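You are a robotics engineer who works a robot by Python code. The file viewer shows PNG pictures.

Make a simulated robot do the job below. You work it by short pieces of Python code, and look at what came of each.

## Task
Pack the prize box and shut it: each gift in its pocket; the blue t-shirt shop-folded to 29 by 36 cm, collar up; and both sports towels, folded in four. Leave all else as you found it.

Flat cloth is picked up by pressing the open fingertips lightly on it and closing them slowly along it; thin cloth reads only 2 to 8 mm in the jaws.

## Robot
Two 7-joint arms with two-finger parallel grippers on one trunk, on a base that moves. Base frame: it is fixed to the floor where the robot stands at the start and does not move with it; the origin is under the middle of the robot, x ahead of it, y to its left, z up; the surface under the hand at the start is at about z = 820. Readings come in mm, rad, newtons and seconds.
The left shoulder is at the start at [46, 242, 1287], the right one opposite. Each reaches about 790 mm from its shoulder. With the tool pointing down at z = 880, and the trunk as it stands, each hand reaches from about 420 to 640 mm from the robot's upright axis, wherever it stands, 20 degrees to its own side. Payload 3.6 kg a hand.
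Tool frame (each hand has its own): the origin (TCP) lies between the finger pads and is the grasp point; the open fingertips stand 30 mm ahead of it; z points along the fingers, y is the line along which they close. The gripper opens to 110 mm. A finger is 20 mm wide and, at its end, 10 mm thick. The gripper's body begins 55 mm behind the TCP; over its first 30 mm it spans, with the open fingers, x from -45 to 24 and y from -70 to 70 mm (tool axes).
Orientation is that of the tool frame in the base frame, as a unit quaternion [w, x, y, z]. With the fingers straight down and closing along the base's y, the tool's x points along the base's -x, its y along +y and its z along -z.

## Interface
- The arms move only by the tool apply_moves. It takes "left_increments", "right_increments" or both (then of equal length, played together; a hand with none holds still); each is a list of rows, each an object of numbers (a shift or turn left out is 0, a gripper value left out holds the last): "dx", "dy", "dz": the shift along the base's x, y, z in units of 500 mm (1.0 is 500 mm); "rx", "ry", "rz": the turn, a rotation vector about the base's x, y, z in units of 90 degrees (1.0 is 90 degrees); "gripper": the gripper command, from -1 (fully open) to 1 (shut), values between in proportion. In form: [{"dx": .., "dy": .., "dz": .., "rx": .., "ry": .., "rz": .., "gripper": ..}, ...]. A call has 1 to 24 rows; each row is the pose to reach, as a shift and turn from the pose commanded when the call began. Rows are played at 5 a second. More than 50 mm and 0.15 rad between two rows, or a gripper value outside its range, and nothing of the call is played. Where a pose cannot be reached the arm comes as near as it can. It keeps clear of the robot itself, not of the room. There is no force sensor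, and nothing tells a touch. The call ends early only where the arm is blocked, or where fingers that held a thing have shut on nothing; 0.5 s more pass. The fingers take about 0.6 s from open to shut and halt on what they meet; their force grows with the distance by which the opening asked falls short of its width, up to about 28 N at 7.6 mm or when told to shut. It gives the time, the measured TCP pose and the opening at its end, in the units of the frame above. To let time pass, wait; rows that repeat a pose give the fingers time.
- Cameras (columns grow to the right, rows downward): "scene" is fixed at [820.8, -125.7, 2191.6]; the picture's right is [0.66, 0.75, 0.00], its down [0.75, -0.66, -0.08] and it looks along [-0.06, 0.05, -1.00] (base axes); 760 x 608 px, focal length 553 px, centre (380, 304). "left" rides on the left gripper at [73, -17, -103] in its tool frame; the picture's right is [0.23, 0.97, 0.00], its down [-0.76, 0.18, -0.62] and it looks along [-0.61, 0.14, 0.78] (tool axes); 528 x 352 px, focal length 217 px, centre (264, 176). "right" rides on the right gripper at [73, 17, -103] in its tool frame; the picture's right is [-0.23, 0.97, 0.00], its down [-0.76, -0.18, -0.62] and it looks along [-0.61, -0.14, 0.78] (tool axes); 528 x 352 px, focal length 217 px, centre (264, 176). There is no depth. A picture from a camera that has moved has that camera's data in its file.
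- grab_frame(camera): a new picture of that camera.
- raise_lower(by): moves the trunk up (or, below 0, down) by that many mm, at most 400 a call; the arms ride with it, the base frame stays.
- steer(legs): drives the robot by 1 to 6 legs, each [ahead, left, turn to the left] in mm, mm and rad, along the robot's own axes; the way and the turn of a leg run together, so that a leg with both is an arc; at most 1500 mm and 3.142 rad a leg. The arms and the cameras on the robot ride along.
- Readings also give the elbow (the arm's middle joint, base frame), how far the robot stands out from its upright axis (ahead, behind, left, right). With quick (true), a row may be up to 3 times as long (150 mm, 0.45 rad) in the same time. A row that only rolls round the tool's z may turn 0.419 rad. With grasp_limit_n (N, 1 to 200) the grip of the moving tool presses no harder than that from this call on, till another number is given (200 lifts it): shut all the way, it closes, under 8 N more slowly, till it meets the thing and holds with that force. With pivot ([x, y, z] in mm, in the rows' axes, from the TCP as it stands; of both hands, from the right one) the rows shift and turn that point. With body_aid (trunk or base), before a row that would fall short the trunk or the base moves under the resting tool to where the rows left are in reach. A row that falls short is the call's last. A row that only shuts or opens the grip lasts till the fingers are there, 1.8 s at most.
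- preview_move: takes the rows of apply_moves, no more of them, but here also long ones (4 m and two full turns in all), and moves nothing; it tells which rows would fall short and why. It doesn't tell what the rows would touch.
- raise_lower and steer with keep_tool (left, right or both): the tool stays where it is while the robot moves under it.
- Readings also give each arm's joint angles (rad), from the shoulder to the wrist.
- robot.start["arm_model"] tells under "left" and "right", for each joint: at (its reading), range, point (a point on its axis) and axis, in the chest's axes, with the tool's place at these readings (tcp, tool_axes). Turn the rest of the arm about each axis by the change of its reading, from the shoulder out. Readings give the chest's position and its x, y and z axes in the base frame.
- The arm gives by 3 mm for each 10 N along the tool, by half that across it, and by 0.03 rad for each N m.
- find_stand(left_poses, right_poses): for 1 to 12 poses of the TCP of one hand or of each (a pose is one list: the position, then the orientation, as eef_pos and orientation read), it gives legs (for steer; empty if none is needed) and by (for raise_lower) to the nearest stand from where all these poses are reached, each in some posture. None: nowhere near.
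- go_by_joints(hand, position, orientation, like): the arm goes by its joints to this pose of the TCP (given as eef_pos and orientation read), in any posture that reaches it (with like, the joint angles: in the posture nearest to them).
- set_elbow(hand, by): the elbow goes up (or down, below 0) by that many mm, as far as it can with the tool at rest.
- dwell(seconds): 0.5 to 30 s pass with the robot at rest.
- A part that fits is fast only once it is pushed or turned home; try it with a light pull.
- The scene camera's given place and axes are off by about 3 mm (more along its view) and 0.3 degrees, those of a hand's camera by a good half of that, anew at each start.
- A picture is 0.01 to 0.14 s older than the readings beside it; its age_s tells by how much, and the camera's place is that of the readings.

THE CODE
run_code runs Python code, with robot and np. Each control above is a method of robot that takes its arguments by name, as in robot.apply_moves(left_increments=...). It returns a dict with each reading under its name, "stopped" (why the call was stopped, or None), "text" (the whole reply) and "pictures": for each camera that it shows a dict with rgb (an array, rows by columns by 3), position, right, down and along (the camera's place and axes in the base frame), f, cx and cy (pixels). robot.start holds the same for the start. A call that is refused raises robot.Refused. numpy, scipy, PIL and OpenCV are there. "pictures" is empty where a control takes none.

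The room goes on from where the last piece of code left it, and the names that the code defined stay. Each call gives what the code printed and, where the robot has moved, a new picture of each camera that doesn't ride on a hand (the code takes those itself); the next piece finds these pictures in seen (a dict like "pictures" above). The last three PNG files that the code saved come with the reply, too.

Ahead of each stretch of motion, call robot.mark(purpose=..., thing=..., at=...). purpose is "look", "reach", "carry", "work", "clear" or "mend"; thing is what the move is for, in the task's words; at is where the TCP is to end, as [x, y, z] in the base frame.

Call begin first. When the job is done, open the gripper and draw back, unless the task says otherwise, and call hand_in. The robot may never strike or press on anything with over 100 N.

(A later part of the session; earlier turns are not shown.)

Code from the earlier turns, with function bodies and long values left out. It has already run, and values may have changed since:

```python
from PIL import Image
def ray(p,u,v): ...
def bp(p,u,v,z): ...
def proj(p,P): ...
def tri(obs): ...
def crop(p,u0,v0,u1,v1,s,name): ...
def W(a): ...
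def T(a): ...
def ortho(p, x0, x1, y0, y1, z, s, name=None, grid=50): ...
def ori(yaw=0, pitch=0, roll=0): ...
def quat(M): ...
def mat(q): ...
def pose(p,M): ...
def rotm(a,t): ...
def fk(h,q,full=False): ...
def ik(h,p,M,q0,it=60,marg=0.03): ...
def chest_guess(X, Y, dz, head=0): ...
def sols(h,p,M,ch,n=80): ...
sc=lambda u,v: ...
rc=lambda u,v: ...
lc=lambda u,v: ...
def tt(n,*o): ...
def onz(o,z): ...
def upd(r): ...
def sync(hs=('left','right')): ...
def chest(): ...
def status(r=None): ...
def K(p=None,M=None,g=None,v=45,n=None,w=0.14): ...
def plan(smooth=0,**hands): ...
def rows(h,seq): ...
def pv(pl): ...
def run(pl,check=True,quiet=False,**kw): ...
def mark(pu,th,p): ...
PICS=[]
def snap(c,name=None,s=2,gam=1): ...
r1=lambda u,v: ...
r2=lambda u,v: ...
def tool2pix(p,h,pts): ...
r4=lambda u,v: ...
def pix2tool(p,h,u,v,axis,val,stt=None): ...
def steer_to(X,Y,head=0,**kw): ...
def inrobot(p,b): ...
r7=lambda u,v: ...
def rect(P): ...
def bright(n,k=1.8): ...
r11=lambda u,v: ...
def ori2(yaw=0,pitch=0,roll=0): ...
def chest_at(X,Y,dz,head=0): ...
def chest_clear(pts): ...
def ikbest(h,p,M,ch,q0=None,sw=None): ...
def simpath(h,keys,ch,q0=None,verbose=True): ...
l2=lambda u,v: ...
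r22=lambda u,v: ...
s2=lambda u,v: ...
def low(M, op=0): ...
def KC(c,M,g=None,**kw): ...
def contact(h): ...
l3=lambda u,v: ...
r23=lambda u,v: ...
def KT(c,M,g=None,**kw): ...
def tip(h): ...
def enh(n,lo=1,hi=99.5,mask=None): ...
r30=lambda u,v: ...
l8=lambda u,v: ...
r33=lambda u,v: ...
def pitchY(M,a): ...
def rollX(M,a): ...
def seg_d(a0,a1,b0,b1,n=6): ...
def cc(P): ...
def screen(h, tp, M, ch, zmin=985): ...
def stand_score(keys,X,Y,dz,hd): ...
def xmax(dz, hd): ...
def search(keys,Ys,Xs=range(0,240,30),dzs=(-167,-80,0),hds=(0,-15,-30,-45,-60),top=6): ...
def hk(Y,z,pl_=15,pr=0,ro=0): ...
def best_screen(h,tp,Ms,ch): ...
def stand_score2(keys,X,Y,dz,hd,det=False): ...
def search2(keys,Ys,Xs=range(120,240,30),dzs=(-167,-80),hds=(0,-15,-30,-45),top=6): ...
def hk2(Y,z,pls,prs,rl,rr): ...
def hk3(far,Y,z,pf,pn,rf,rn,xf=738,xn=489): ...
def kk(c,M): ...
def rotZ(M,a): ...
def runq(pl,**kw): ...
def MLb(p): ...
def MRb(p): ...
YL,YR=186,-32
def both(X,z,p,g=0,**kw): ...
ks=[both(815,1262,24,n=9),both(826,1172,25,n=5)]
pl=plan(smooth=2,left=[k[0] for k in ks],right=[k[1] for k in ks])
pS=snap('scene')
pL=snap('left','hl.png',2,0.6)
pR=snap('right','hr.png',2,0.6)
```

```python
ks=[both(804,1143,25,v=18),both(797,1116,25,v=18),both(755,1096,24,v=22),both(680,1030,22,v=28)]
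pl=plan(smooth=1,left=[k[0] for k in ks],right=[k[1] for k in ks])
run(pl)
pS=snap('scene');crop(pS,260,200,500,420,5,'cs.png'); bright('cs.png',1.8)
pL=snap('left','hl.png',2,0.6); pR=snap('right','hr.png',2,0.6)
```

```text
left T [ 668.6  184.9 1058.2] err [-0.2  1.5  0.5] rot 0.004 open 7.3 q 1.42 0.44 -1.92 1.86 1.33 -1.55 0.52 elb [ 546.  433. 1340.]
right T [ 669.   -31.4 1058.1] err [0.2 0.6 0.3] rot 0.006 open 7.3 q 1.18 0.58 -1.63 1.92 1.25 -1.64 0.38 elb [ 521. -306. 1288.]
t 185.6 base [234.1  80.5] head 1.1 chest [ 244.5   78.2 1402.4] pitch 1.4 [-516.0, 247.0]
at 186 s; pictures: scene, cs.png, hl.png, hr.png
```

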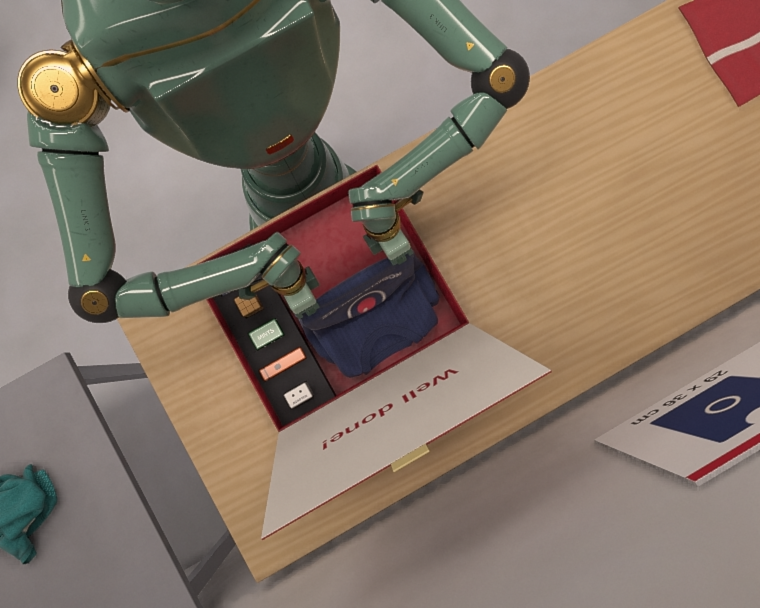

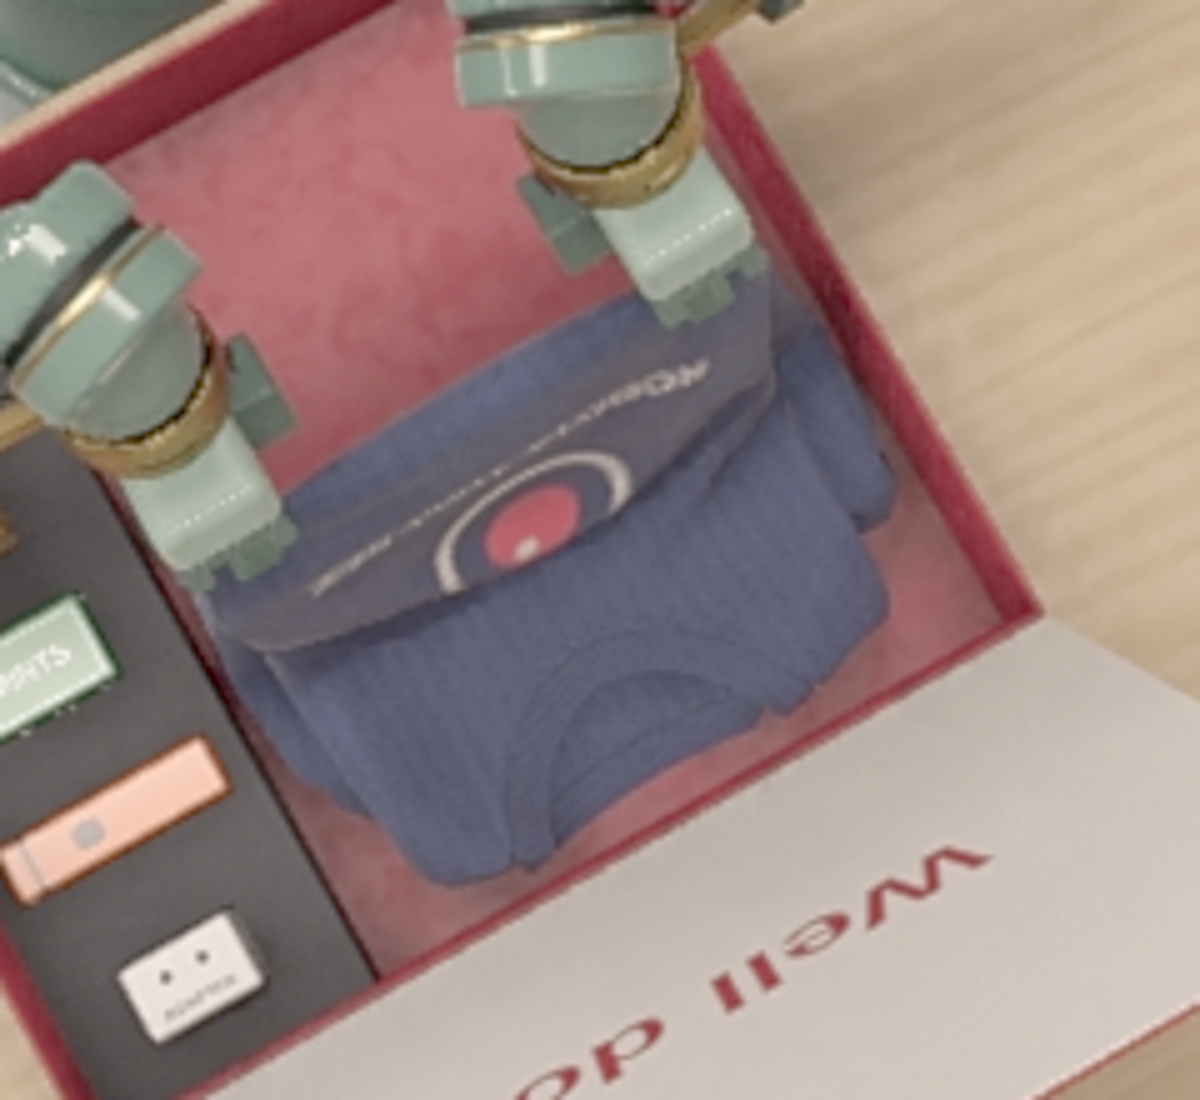

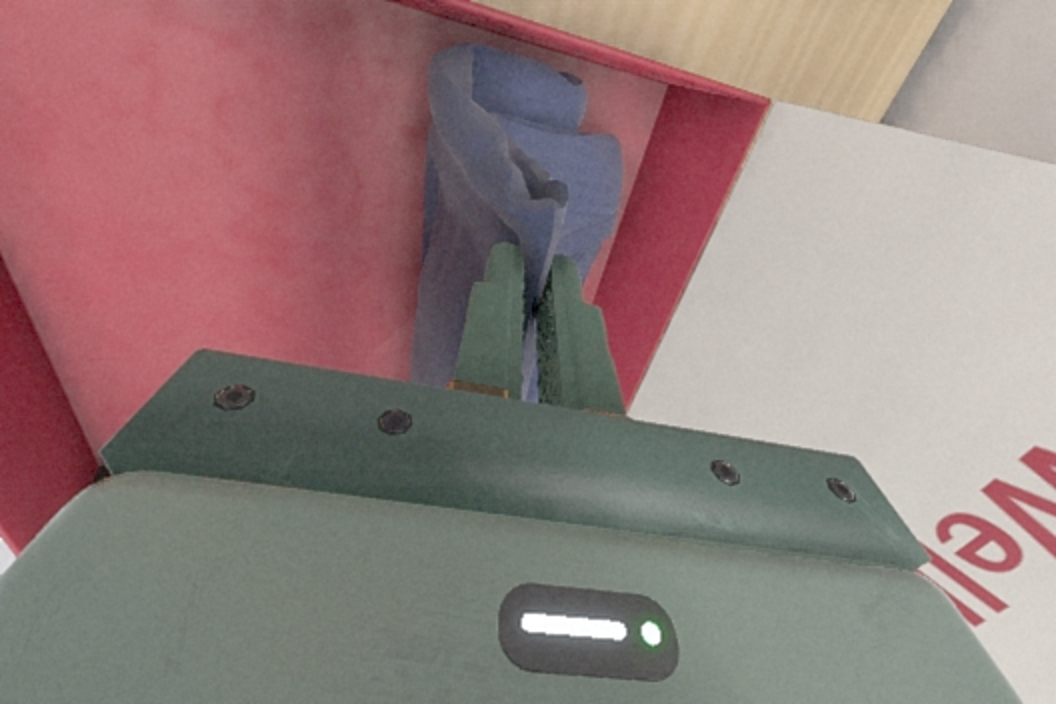

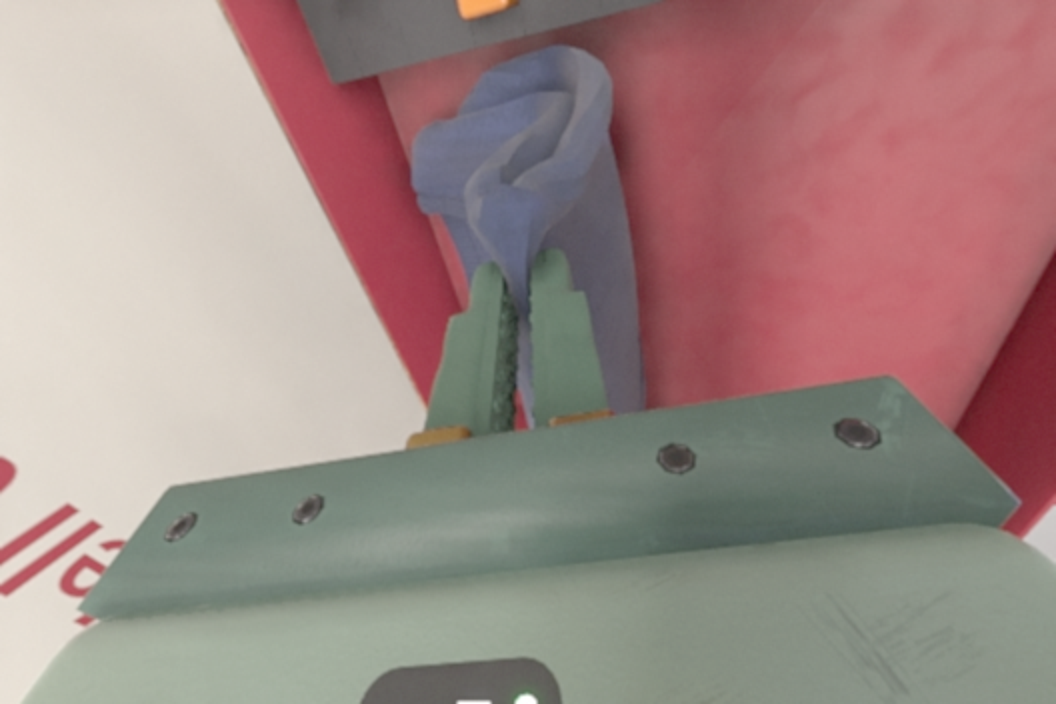

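```python
ortho(pS,600,900,-120,280,845,2.6,'o1.png',20); bright('o1.png',2.0)
```

```text
at 186 s; pictures: o1.png
```

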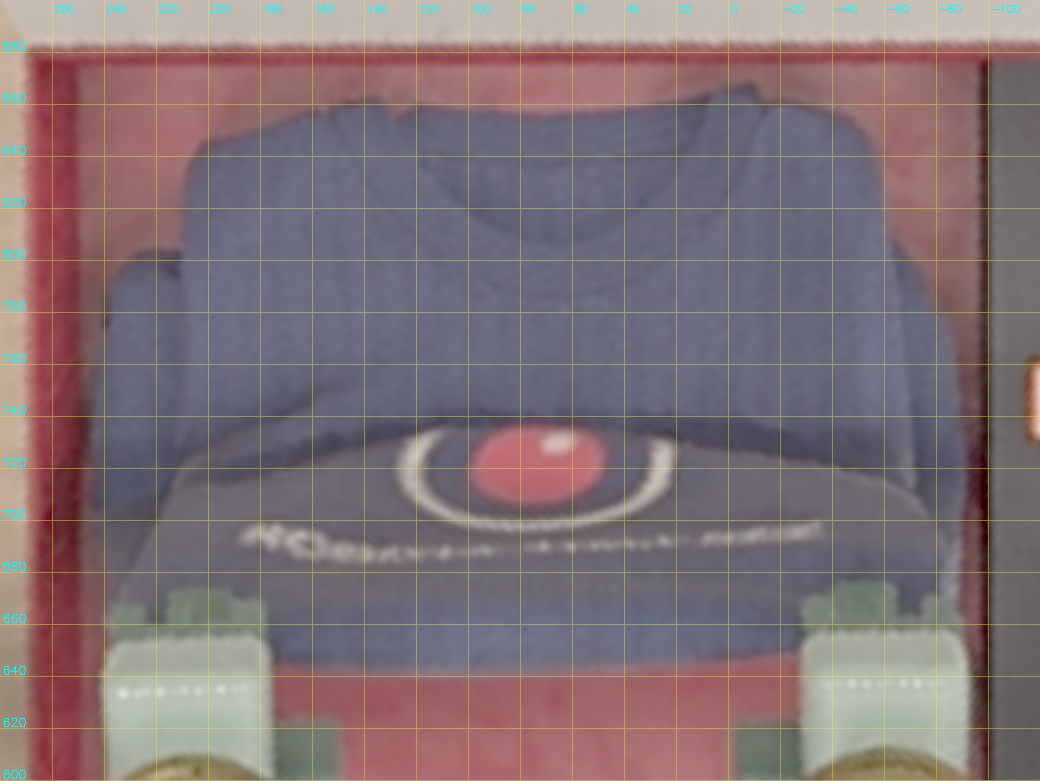

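```python
for z in (835,850,880):
    print(z,'L',[onz((pL,u/2,v/2),z).round() for u,v in ((470,44),(520,55),(575,75),(587,100))],'R',[onz((pR,u/2,v/2),z).round() for u,v in ((560,45),(520,55),(482,75),(460,112))])
print('walls L',onz((pL,668/2,85/2),828),onz((pL,400/2,8/2),828),'foam',onz((pR,378/2,74/2),881),onz((pR,600/2,20/2),881))
ortho(pL,640,900,120,290,838,3,'ol.png',20); ortho(pR,640,900,-120,50,838,3,'or.png',20)
im=np.hstack([np.array(Image.open('ol.png')),np.array(Image.open('or.png'))]); Image.fromarray(np.clip(im*1.7,0,255).astype(np.uint8)).save('olr.png')
```

```text
835 L [array([709., 251., 835.]), array([743., 253., 835.]), array([786., 250., 835.]), array([801., 238., 835.])] R [array([724., -81., 835.]), array([752., -81., 835.]), array([783., -75., 835.]), array([808., -56., 835.])]
850 L [array([704., 251., 850.]), array([737., 253., 850.]), array([778., 250., 850.]), array([792., 238., 850.])] R [array([719., -82., 850.]), array([746., -82., 850.]), array([775., -77., 850.]), array([799., -58., 850.])]
880 L [array([695., 251., 880.]), array([724., 252., 880.]), array([762., 250., 880.]), array([774., 239., 880.])] R [array([709., -85., 880.]), array([732., -84., 880.]), array([759., -79., 880.]), array([781., -63., 880.])]
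walls L [873.4 261.  828. ] [666.9 258.8 828. ] foam [831.2 -92.6 881. ] [685.5 -90.8 881. ]
at 186 s; pictures: ol.png, or.png, olr.png
```

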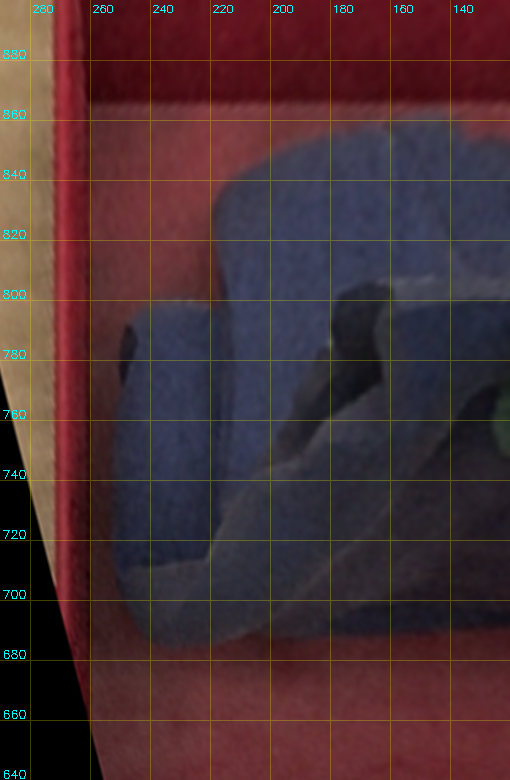

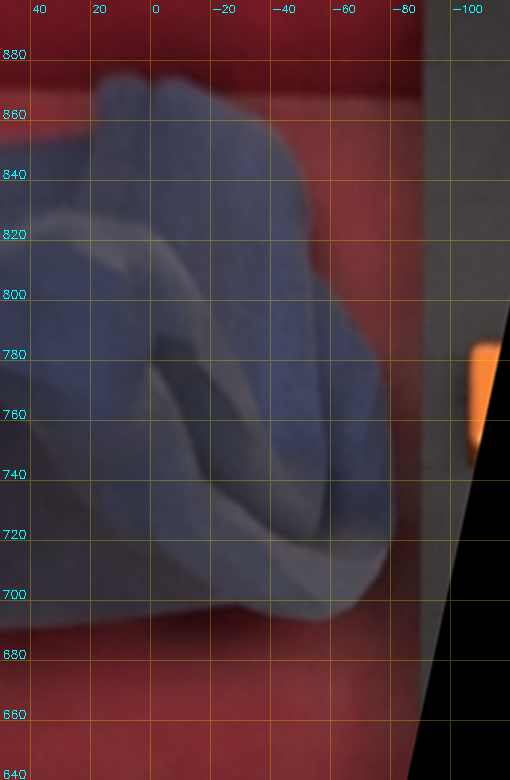

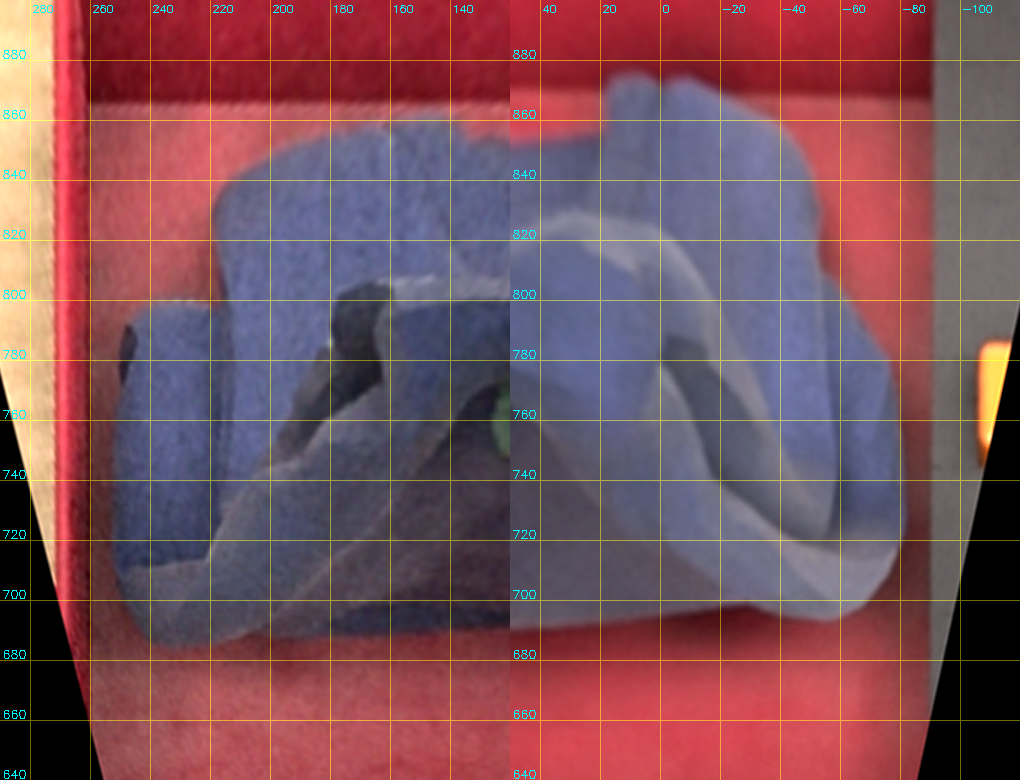

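```python
ks=[both(600,955,17,v=30),both(548,897,13,v=26),both(523,866,10,v=16)]
pl=plan(smooth=1,left=[k[0] for k in ks],right=[k[1] for k in ks])
run(pl)
pS=snap('scene');ortho(pS,430,900,-120,280,845,2.2,'o1.png',20); bright('o1.png',2.0)
pL=snap('left','hl.png',2,0.6); pR=snap('right','hr.png',2,0.6)
```

```text
left T [517.2 185.4 895.1] err [-0.6  2.  -0.3] rot 0.003 open 7.3 q 1.04 0.38 -2.09 1.80 1.06 -1.43 0.67 elb [ 507.  415. 1234.]
right T [517.5 -30.9 895.5] err [-0.3  1.1 -0. ] rot 0.003 open 7.3 q 0.81 0.54 -1.80 1.85 0.94 -1.47 0.48 elb [ 464. -296. 1199.]
t 188.7 base [234.1  80.5] head 1.1 chest [ 244.1   78.3 1403.3] pitch 1.3 [-516.0, 247.0]
at 189 s; pictures: scene, o1.png, hl.png, hr.png
```

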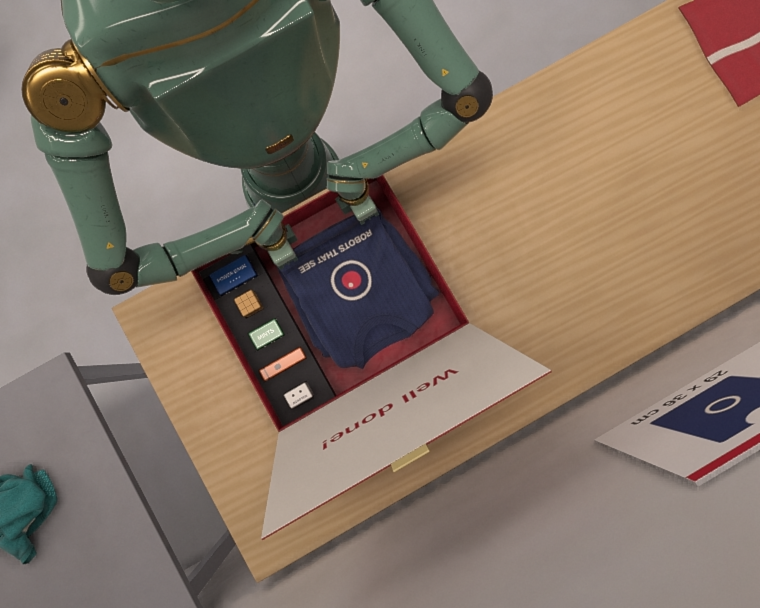

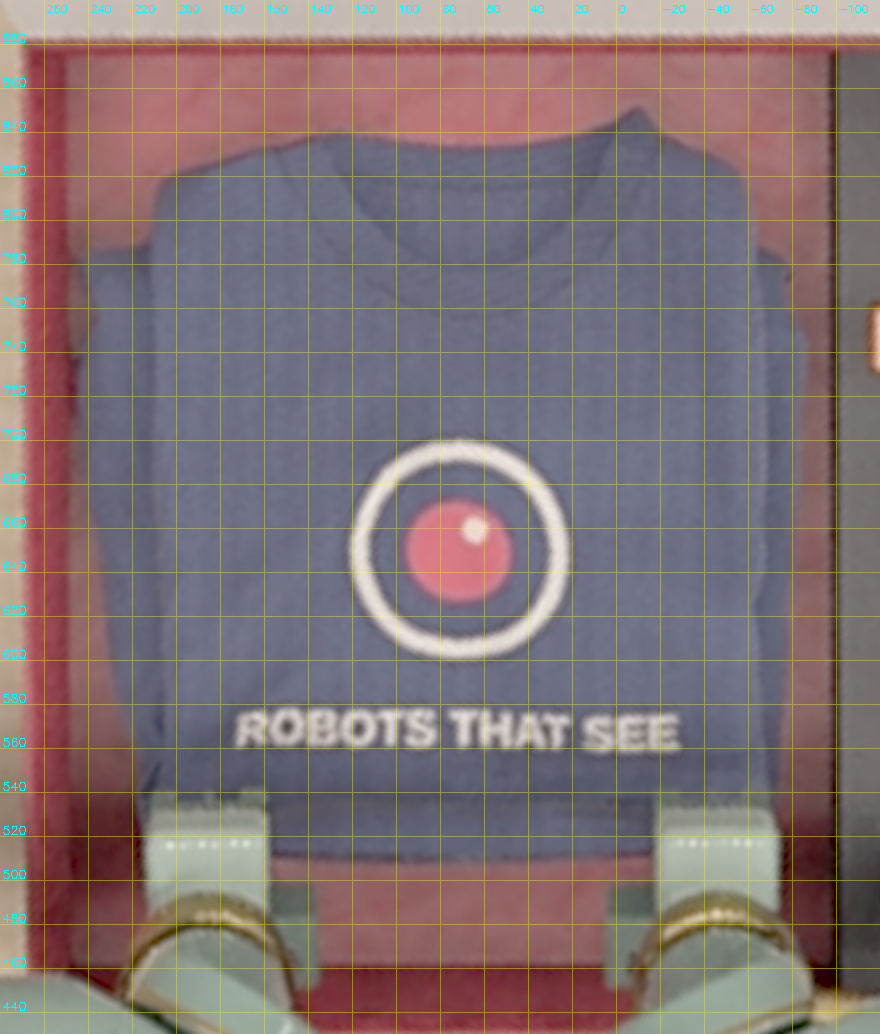

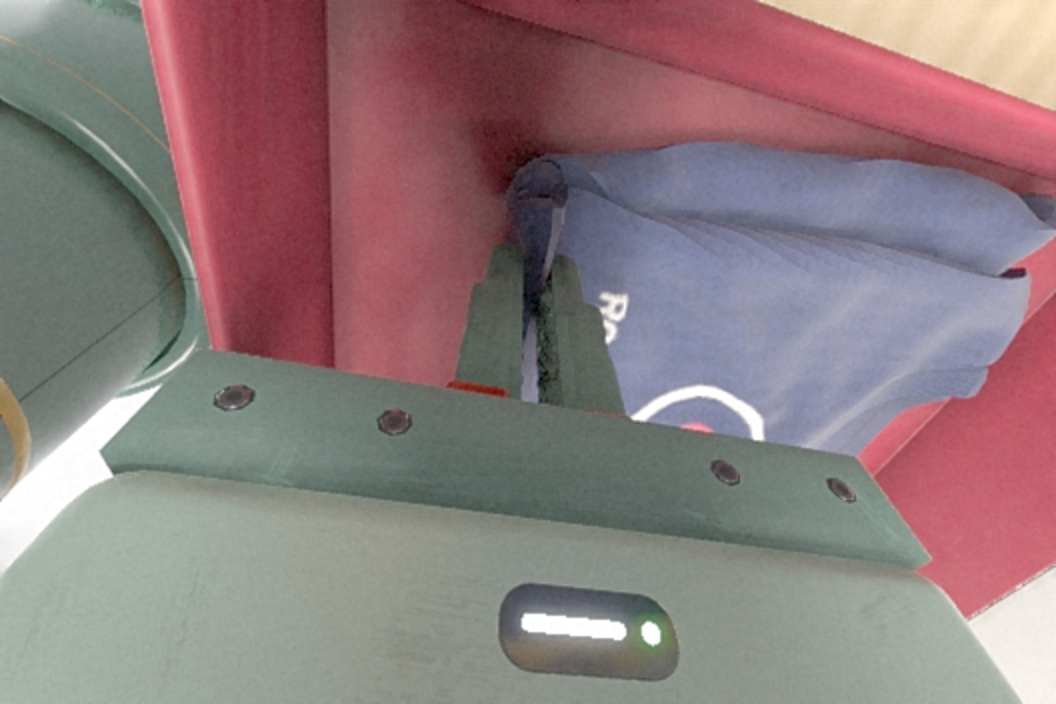

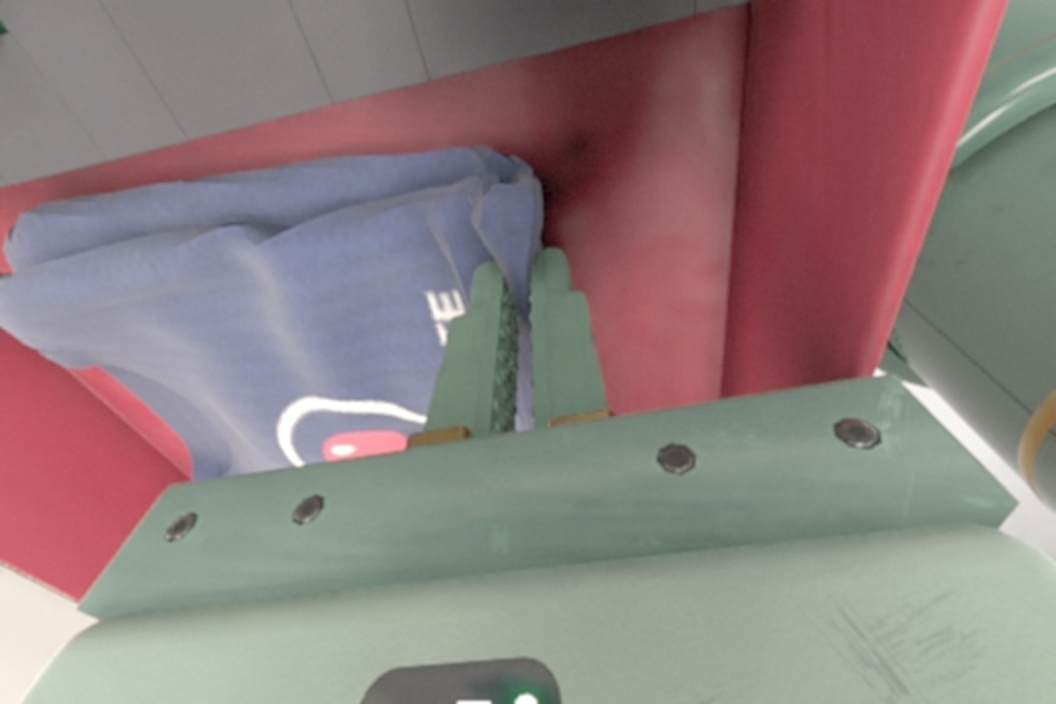

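```python
mark('mend','blue t-shirt (lower half too wide)',[523,224,895])
ks=[both(560,915,13,v=30),both(690,1035,20,v=38),both(785,1128,24,v=34),both(808,1172,25,v=20)]
YL,YR=186+40,-32+40
ks.append(both(808,1172,25,n=4))
pl=plan(smooth=1,left=[k[0] for k in ks],right=[k[1] for k in ks])
run(pl)
pS=snap('scene');crop(pS,280,200,520,420,5,'cs.png'); bright('cs.png',1.8)
pL=snap('left','hl.png',2,0.6); pR=snap('right','hr.png',2,0.6)
```

```text
left T [ 795.5  225.7 1198.6] err [ 0.1  2.3 -0.5] rot 0.005 open 7.3 q 1.64 0.48 -1.74 1.56 1.63 -1.56 0.05 elb [ 549.  443. 1411.]
right T [ 794.9    9.4 1198.9] err [-0.5  1.4 -0.3] rot 0.002 open 7.3 q 1.45 0.35 -1.47 1.49 1.56 -1.72 0.12 elb [ 568. -240. 1363.]
t 193.3 base [234.1  80.5] head 1.1 chest [ 244.4   78.7 1402.8] pitch 1.3 [-516.0, 247.0]
at 194 s; pictures: scene, cs.png, hl.png, hr.png
```

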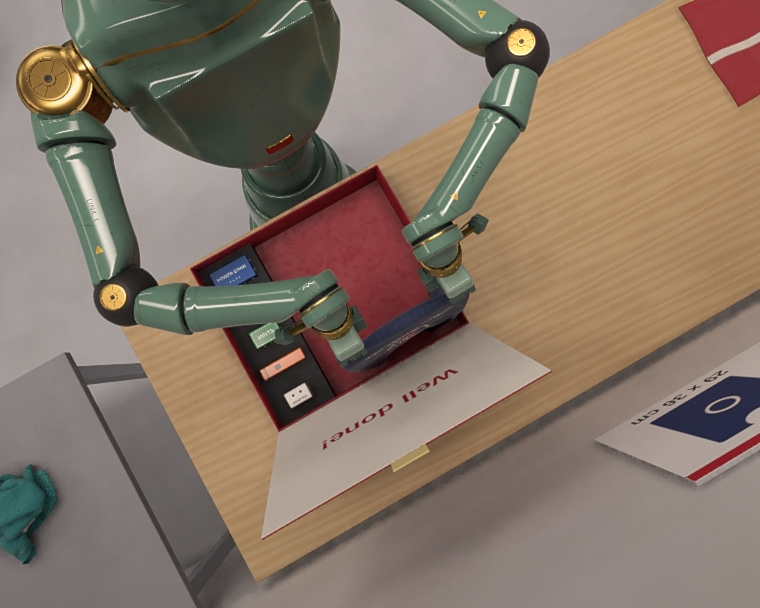

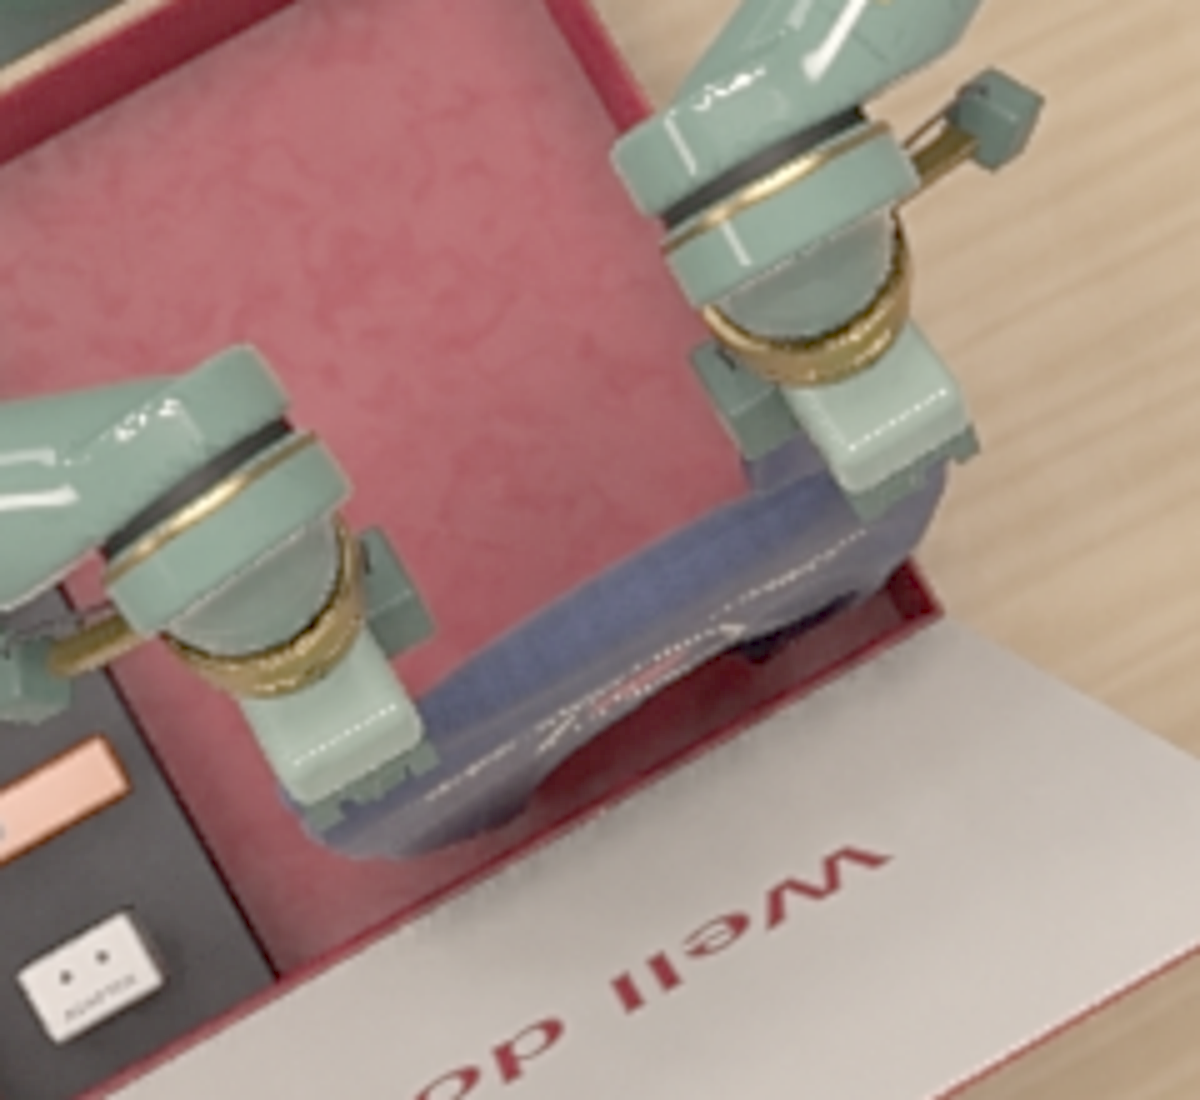

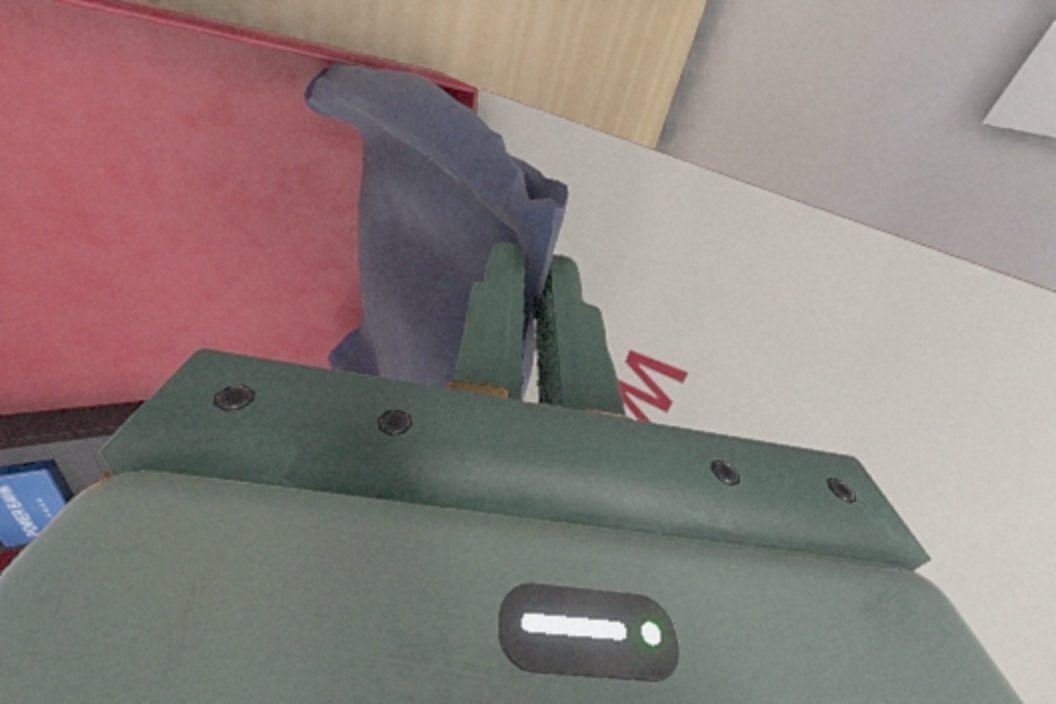

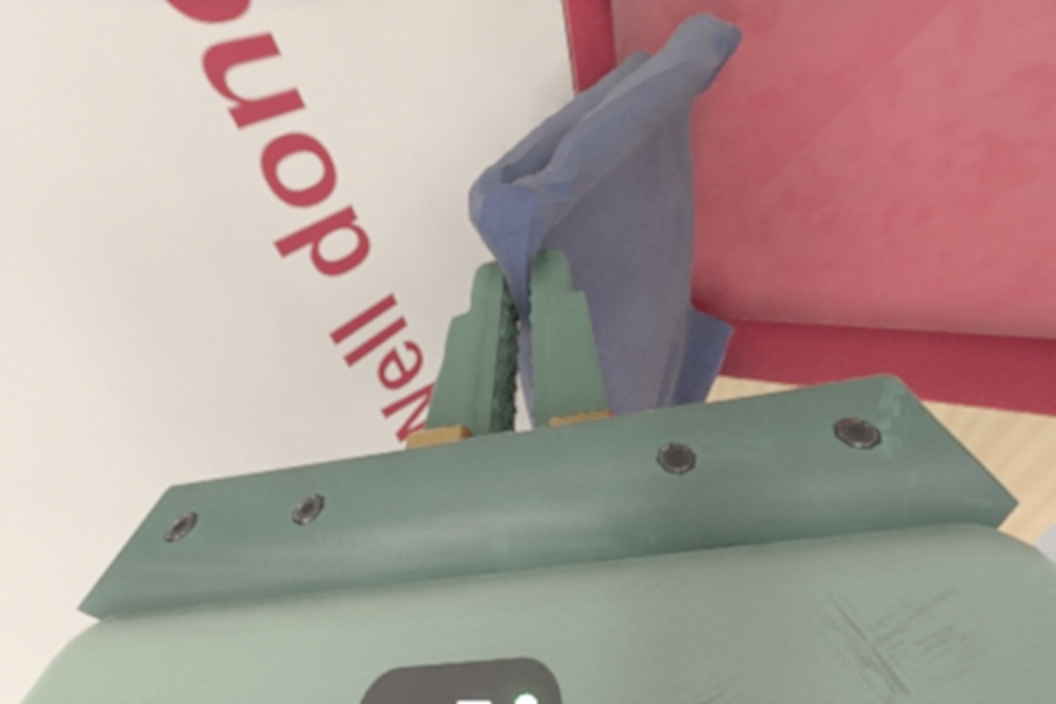

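```python
tt('hem L',(pL,306/2,97/2),(pR,733/2,328/2))
tt('hem R',(pR,741/2,33/2),(pL,329/2,357/2))
for z in (860,880,900): print(z,'right outline',onz((pR,703/2,13/2),z),'shoulder R',onz((pR,640/2,52/2),z),' prev', onz((PICS[-10] if False else pR,703/2,13/2),z))
for z in (835,870): print('collar',onz((pS,280+765/5,200+660/5),z),onz((pS,280+520/5,200+812/5),z))
```

```text
hem L [758.8 234.3 895.9] [array([-0.6, -0.1]), array([-0.4, -0. ])]
hem R [769.8 -14.6 877.1] [array([-1.2,  0.3]), array([-0.8,  0. ])]
860 right outline [796.3 -30.1 860. ] shoulder R [844.3 -14.2 860. ]  prev [796.3 -30.1 860. ]
880 right outline [793.5 -31.7 880. ] shoulder R [839.3 -16.5 880. ]  prev [793.5 -31.7 880. ]
900 right outline [790.7 -33.3 900. ] shoulder R [834.2 -18.9 900. ]  prev [790.7 -33.3 900. ]
collar [858.  183.1 835. ] [863.6  42.2 835. ]
collar [857.3 179.7 870. ] [862.7  42.4 870. ]
at 194 s; pictures: none, as the robot has not moved
```

```python
def both2(X,dy,z,p,g=0,**kw): return KT([X,186+dy,z],MLb(p),g,**kw),KT([X,-32+dy,z],MRb(p),g,**kw)
ks=[both2(790,50,1147,25,v=16),both2(778,53,1118,25,v=16),both2(740,53,1094,24,v=20),both2(672,50,1030,22,v=26)]
pl=plan(smooth=1,left=[k[0] for k in ks],right=[k[1] for k in ks])
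run(pl)
pS=snap('scene');ortho(pS,600,900,-120,300,845,2.6,'o1.png',20); bright('o1.png',2.0)
pL=snap('left','hl.png',2,0.6); pR=snap('right','hr.png',2,0.6)
```

```text
left T [ 660.9  235.1 1057.8] err [0.  1.7 0.1] rot 0.002 open 7.3 q 1.41 0.61 -1.92 1.96 1.27 -1.52 0.45 elb [ 524.  479. 1342.]
right T [ 659.6   18.7 1058.1] err [-1.1  0.7  0.3] rot 0.002 open 7.3 q 1.21 0.43 -1.68 1.86 1.28 -1.69 0.51 elb [ 541. -261. 1288.]
t 196.7 base [234.1  80.5] head 1.1 chest [ 244.3   78.4 1402.1] pitch 1.3 [-516.0, 247.0]
at 198 s; pictures: scene, o1.png, hl.png, hr.png
```

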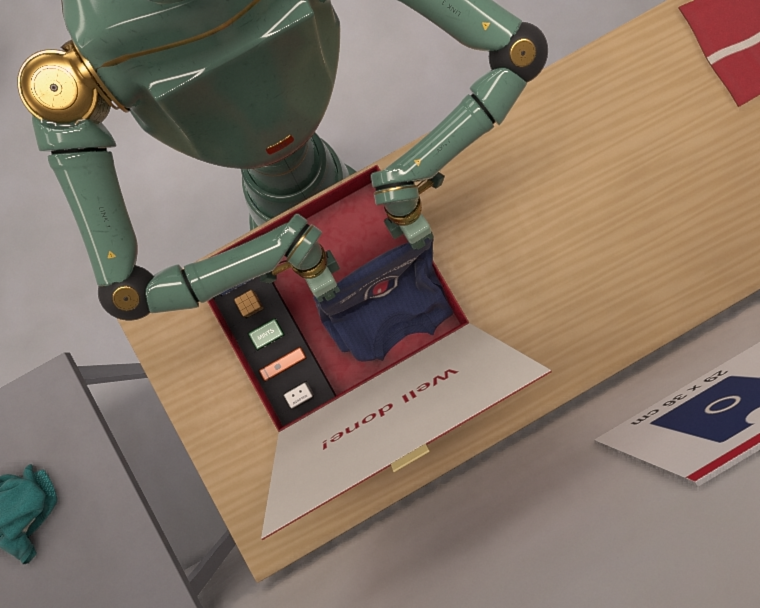

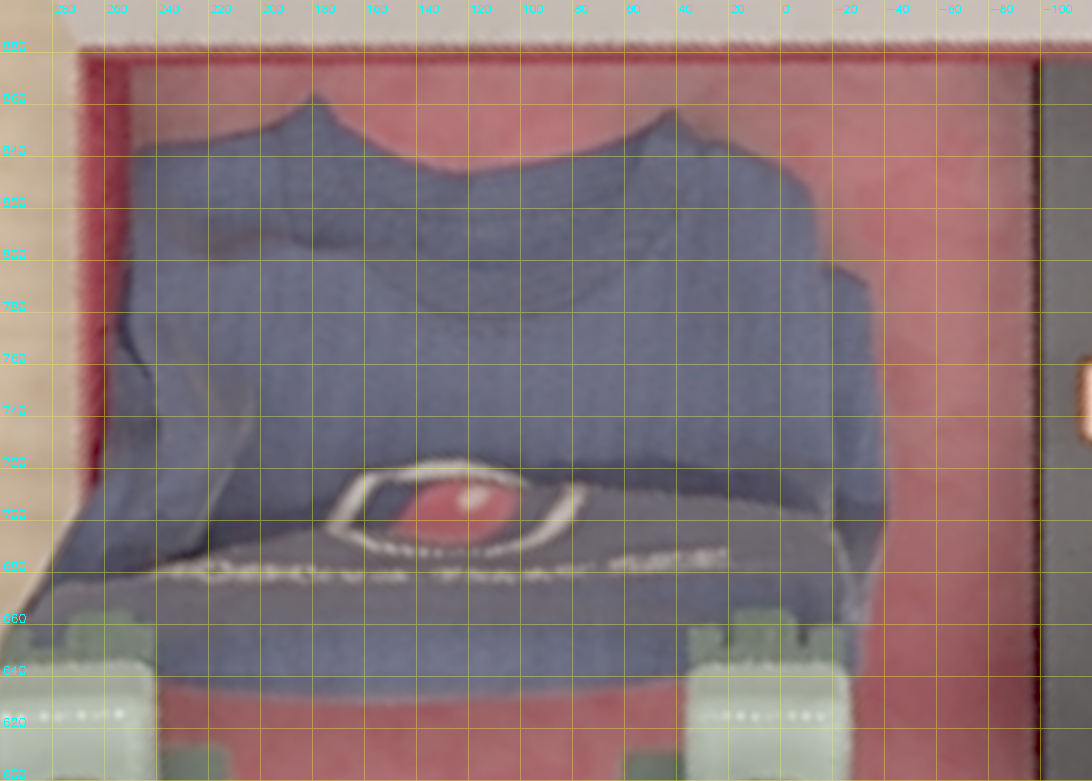

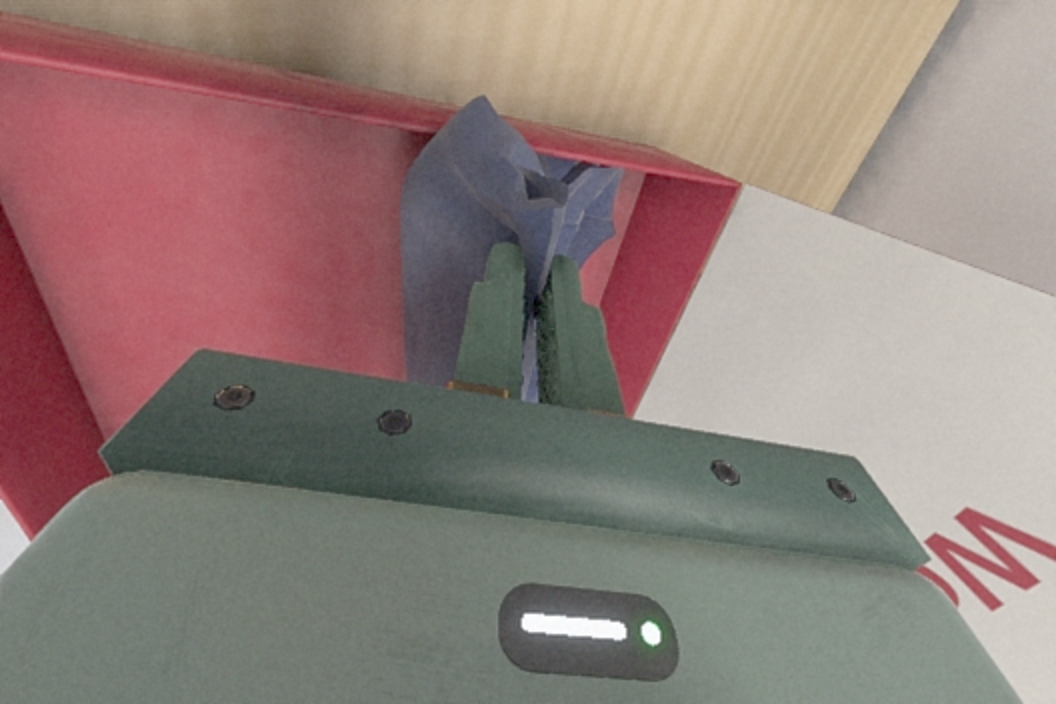

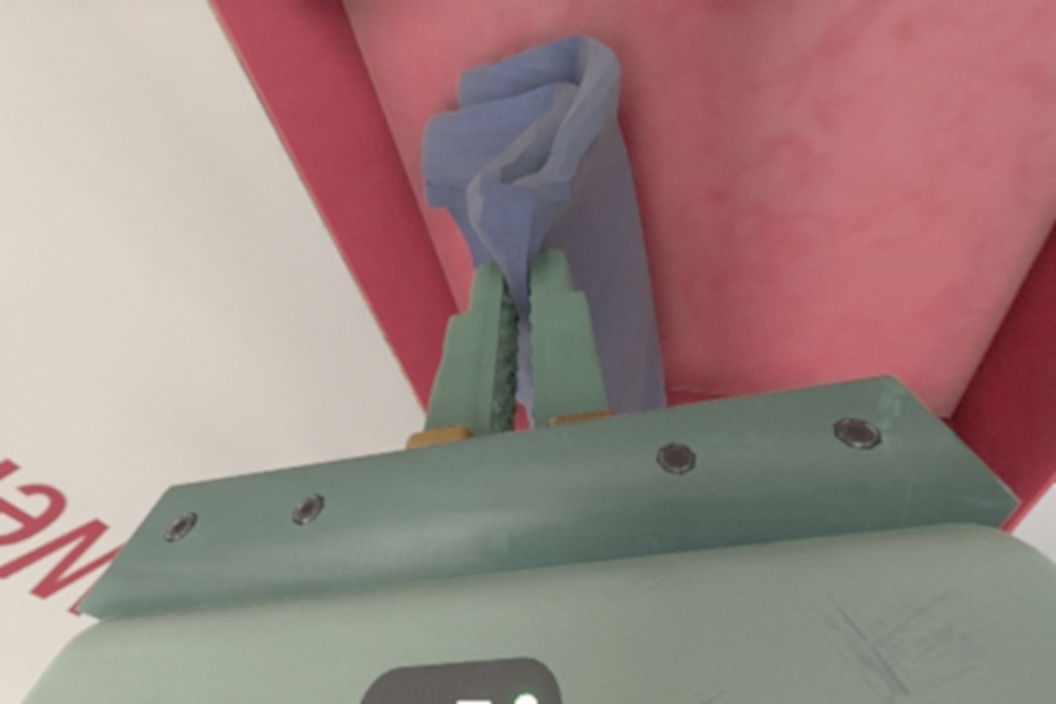

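```python
ks=[both2(652,30,1018,21,v=16),both2(595,30,957,17,v=26),both2(548,32,898,13,v=24),both2(524,33,866,10,v=15)]
pl=plan(smooth=1,left=[k[0] for k in ks],right=[k[1] for k in ks])
run(pl)
pS=snap('scene');ortho(pS,430,900,-120,280,845,2.2,'o1.png',20); bright('o1.png',2.0)
pL=snap('left','hl.png',2,0.6); pR=snap('right','hr.png',2,0.6)
```

```text
left T [517.8 218.3 896. ] err [-1.1  2.   0.6] rot 0.003 open 7.3 q 1.03 0.48 -2.08 1.85 1.01 -1.41 0.61 elb [ 495.  446. 1238.]
right T [518.2   2.  895.5] err [-0.6  1.  -0. ] rot 0.006 open 7.3 q 0.85 0.42 -1.85 1.79 0.98 -1.50 0.56 elb [ 480. -263. 1197.]
t 200.6 base [234.1  80.5] head 1.1 chest [ 243.9   78.4 1403. ] pitch 1.3 [-516.0, 247.0]
at 203 s; pictures: scene, o1.png, hl.png, hr.png
```

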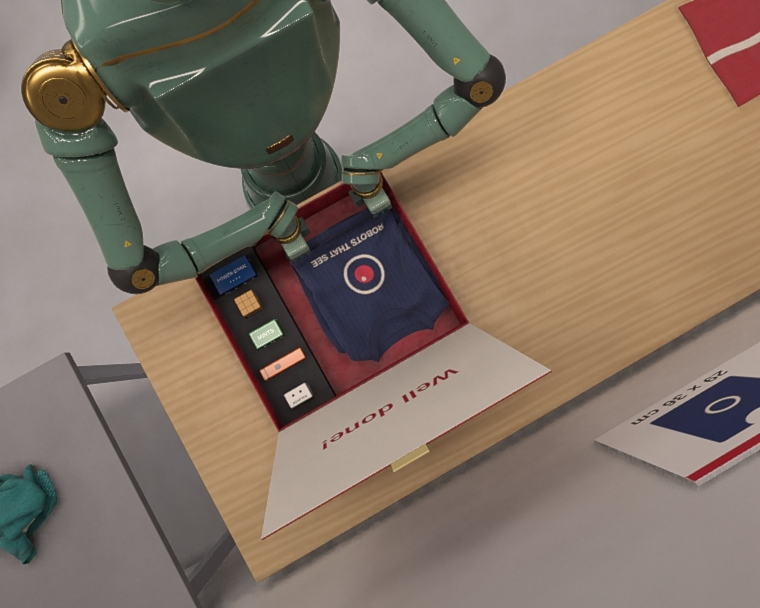

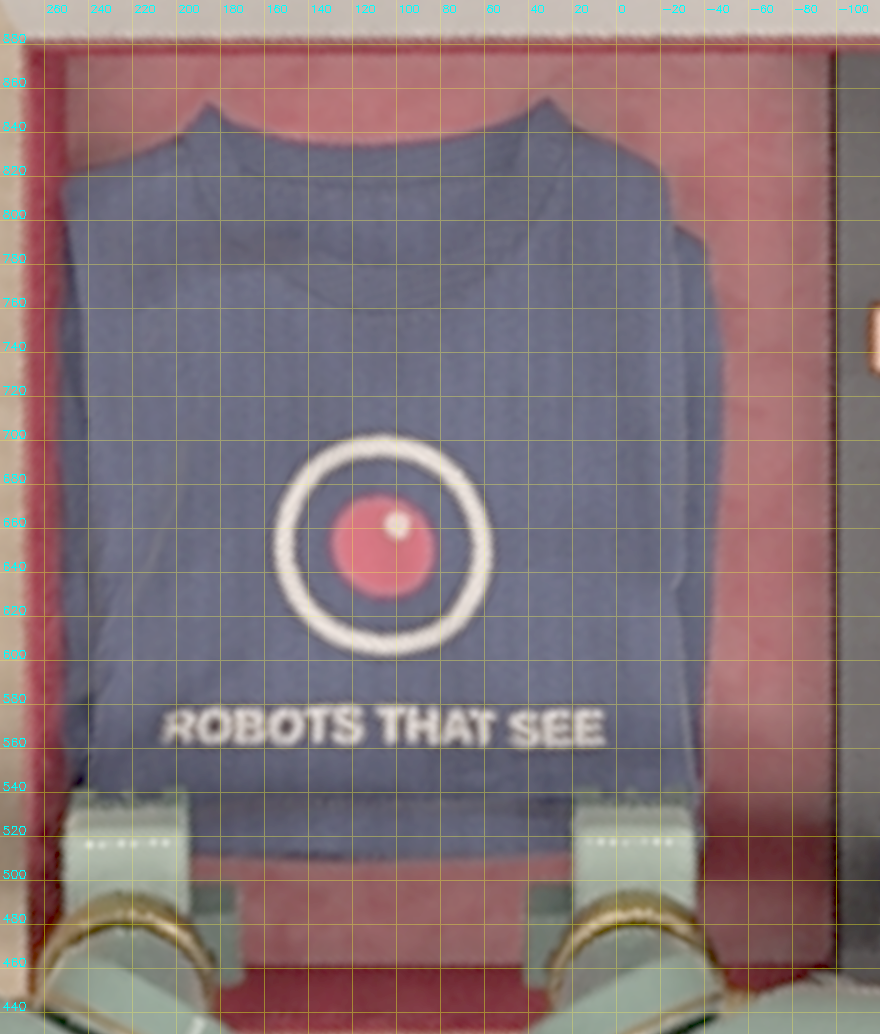

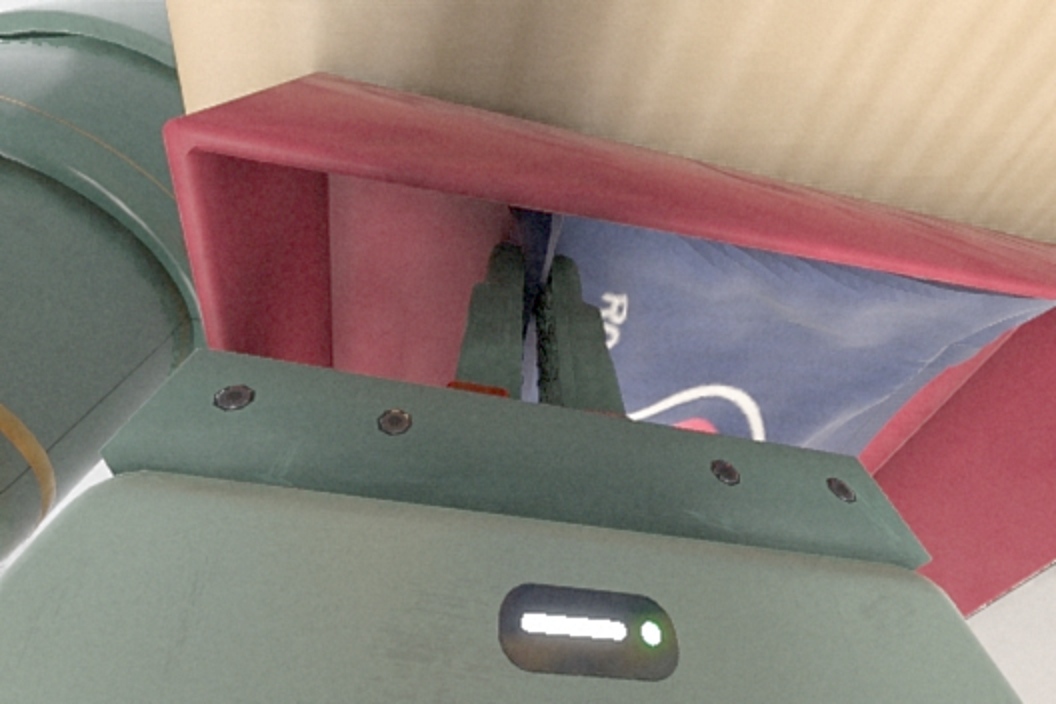

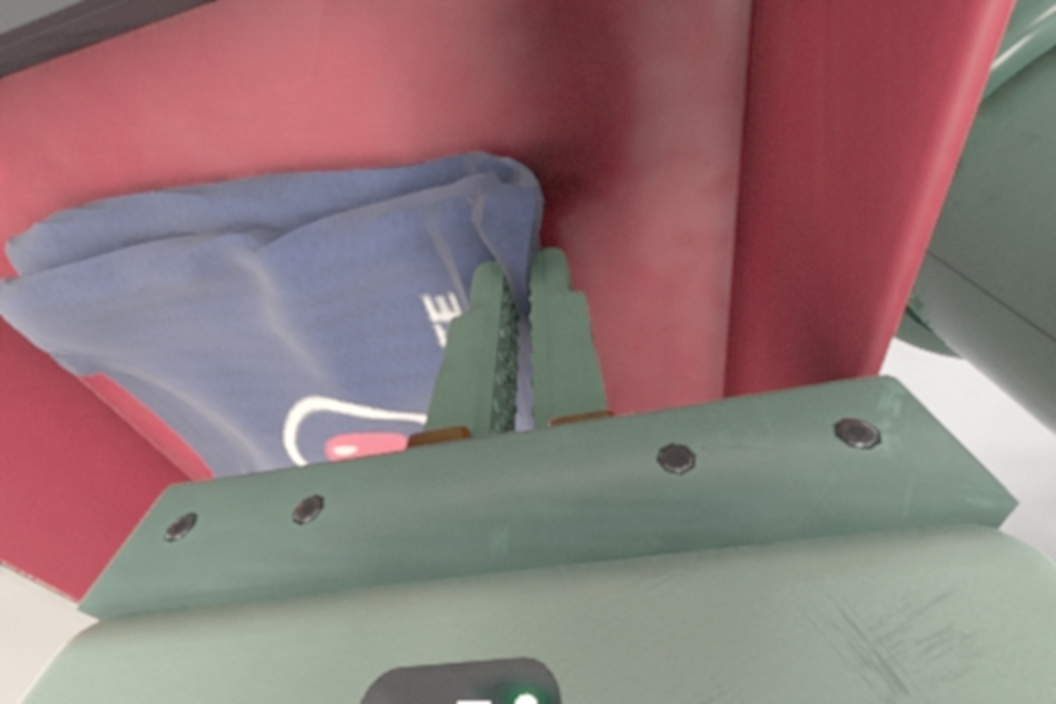

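```python
mark('clear','blue t-shirt',[510,219,1000])
ks=[both2(513,33,865,9,22,n=4),both2(510,33,900,6,22,v=18),both2(520,33,985,5,30,v=40)]
pl=plan(left=[k[0] for k in ks],right=[k[1] for k in ks])
run(pl)
pS=snap('scene');ortho(pS,430,900,-120,280,845,2.2,'o1.png',20); bright('o1.png',2.0)
pL=snap('left','hl.png',2,0.6); pR=snap('right','hr.png',2,0.6)
```

```text
left T [ 517.   218.  1014.4] err [-0.4  1.6 -0.4] rot 0.003 open 30.5 q 1.30 0.57 -2.01 2.16 1.41 -1.61 0.67 elb [ 520.  469. 1310.]
right T [ 517.2    1.9 1015.1] err [-0.2  0.9  0.2] rot 0.004 open 29.7 q 1.09 0.49 -1.77 2.11 1.42 -1.76 0.70 elb [ 518. -282. 1258.]
t 205.8 base [234.1  80.5] head 1.1 chest [ 244.    78.3 1402.6] pitch 1.3 [-516.0, 247.0]
at 206 s; pictures: scene, o1.png, hl.png, hr.png
```

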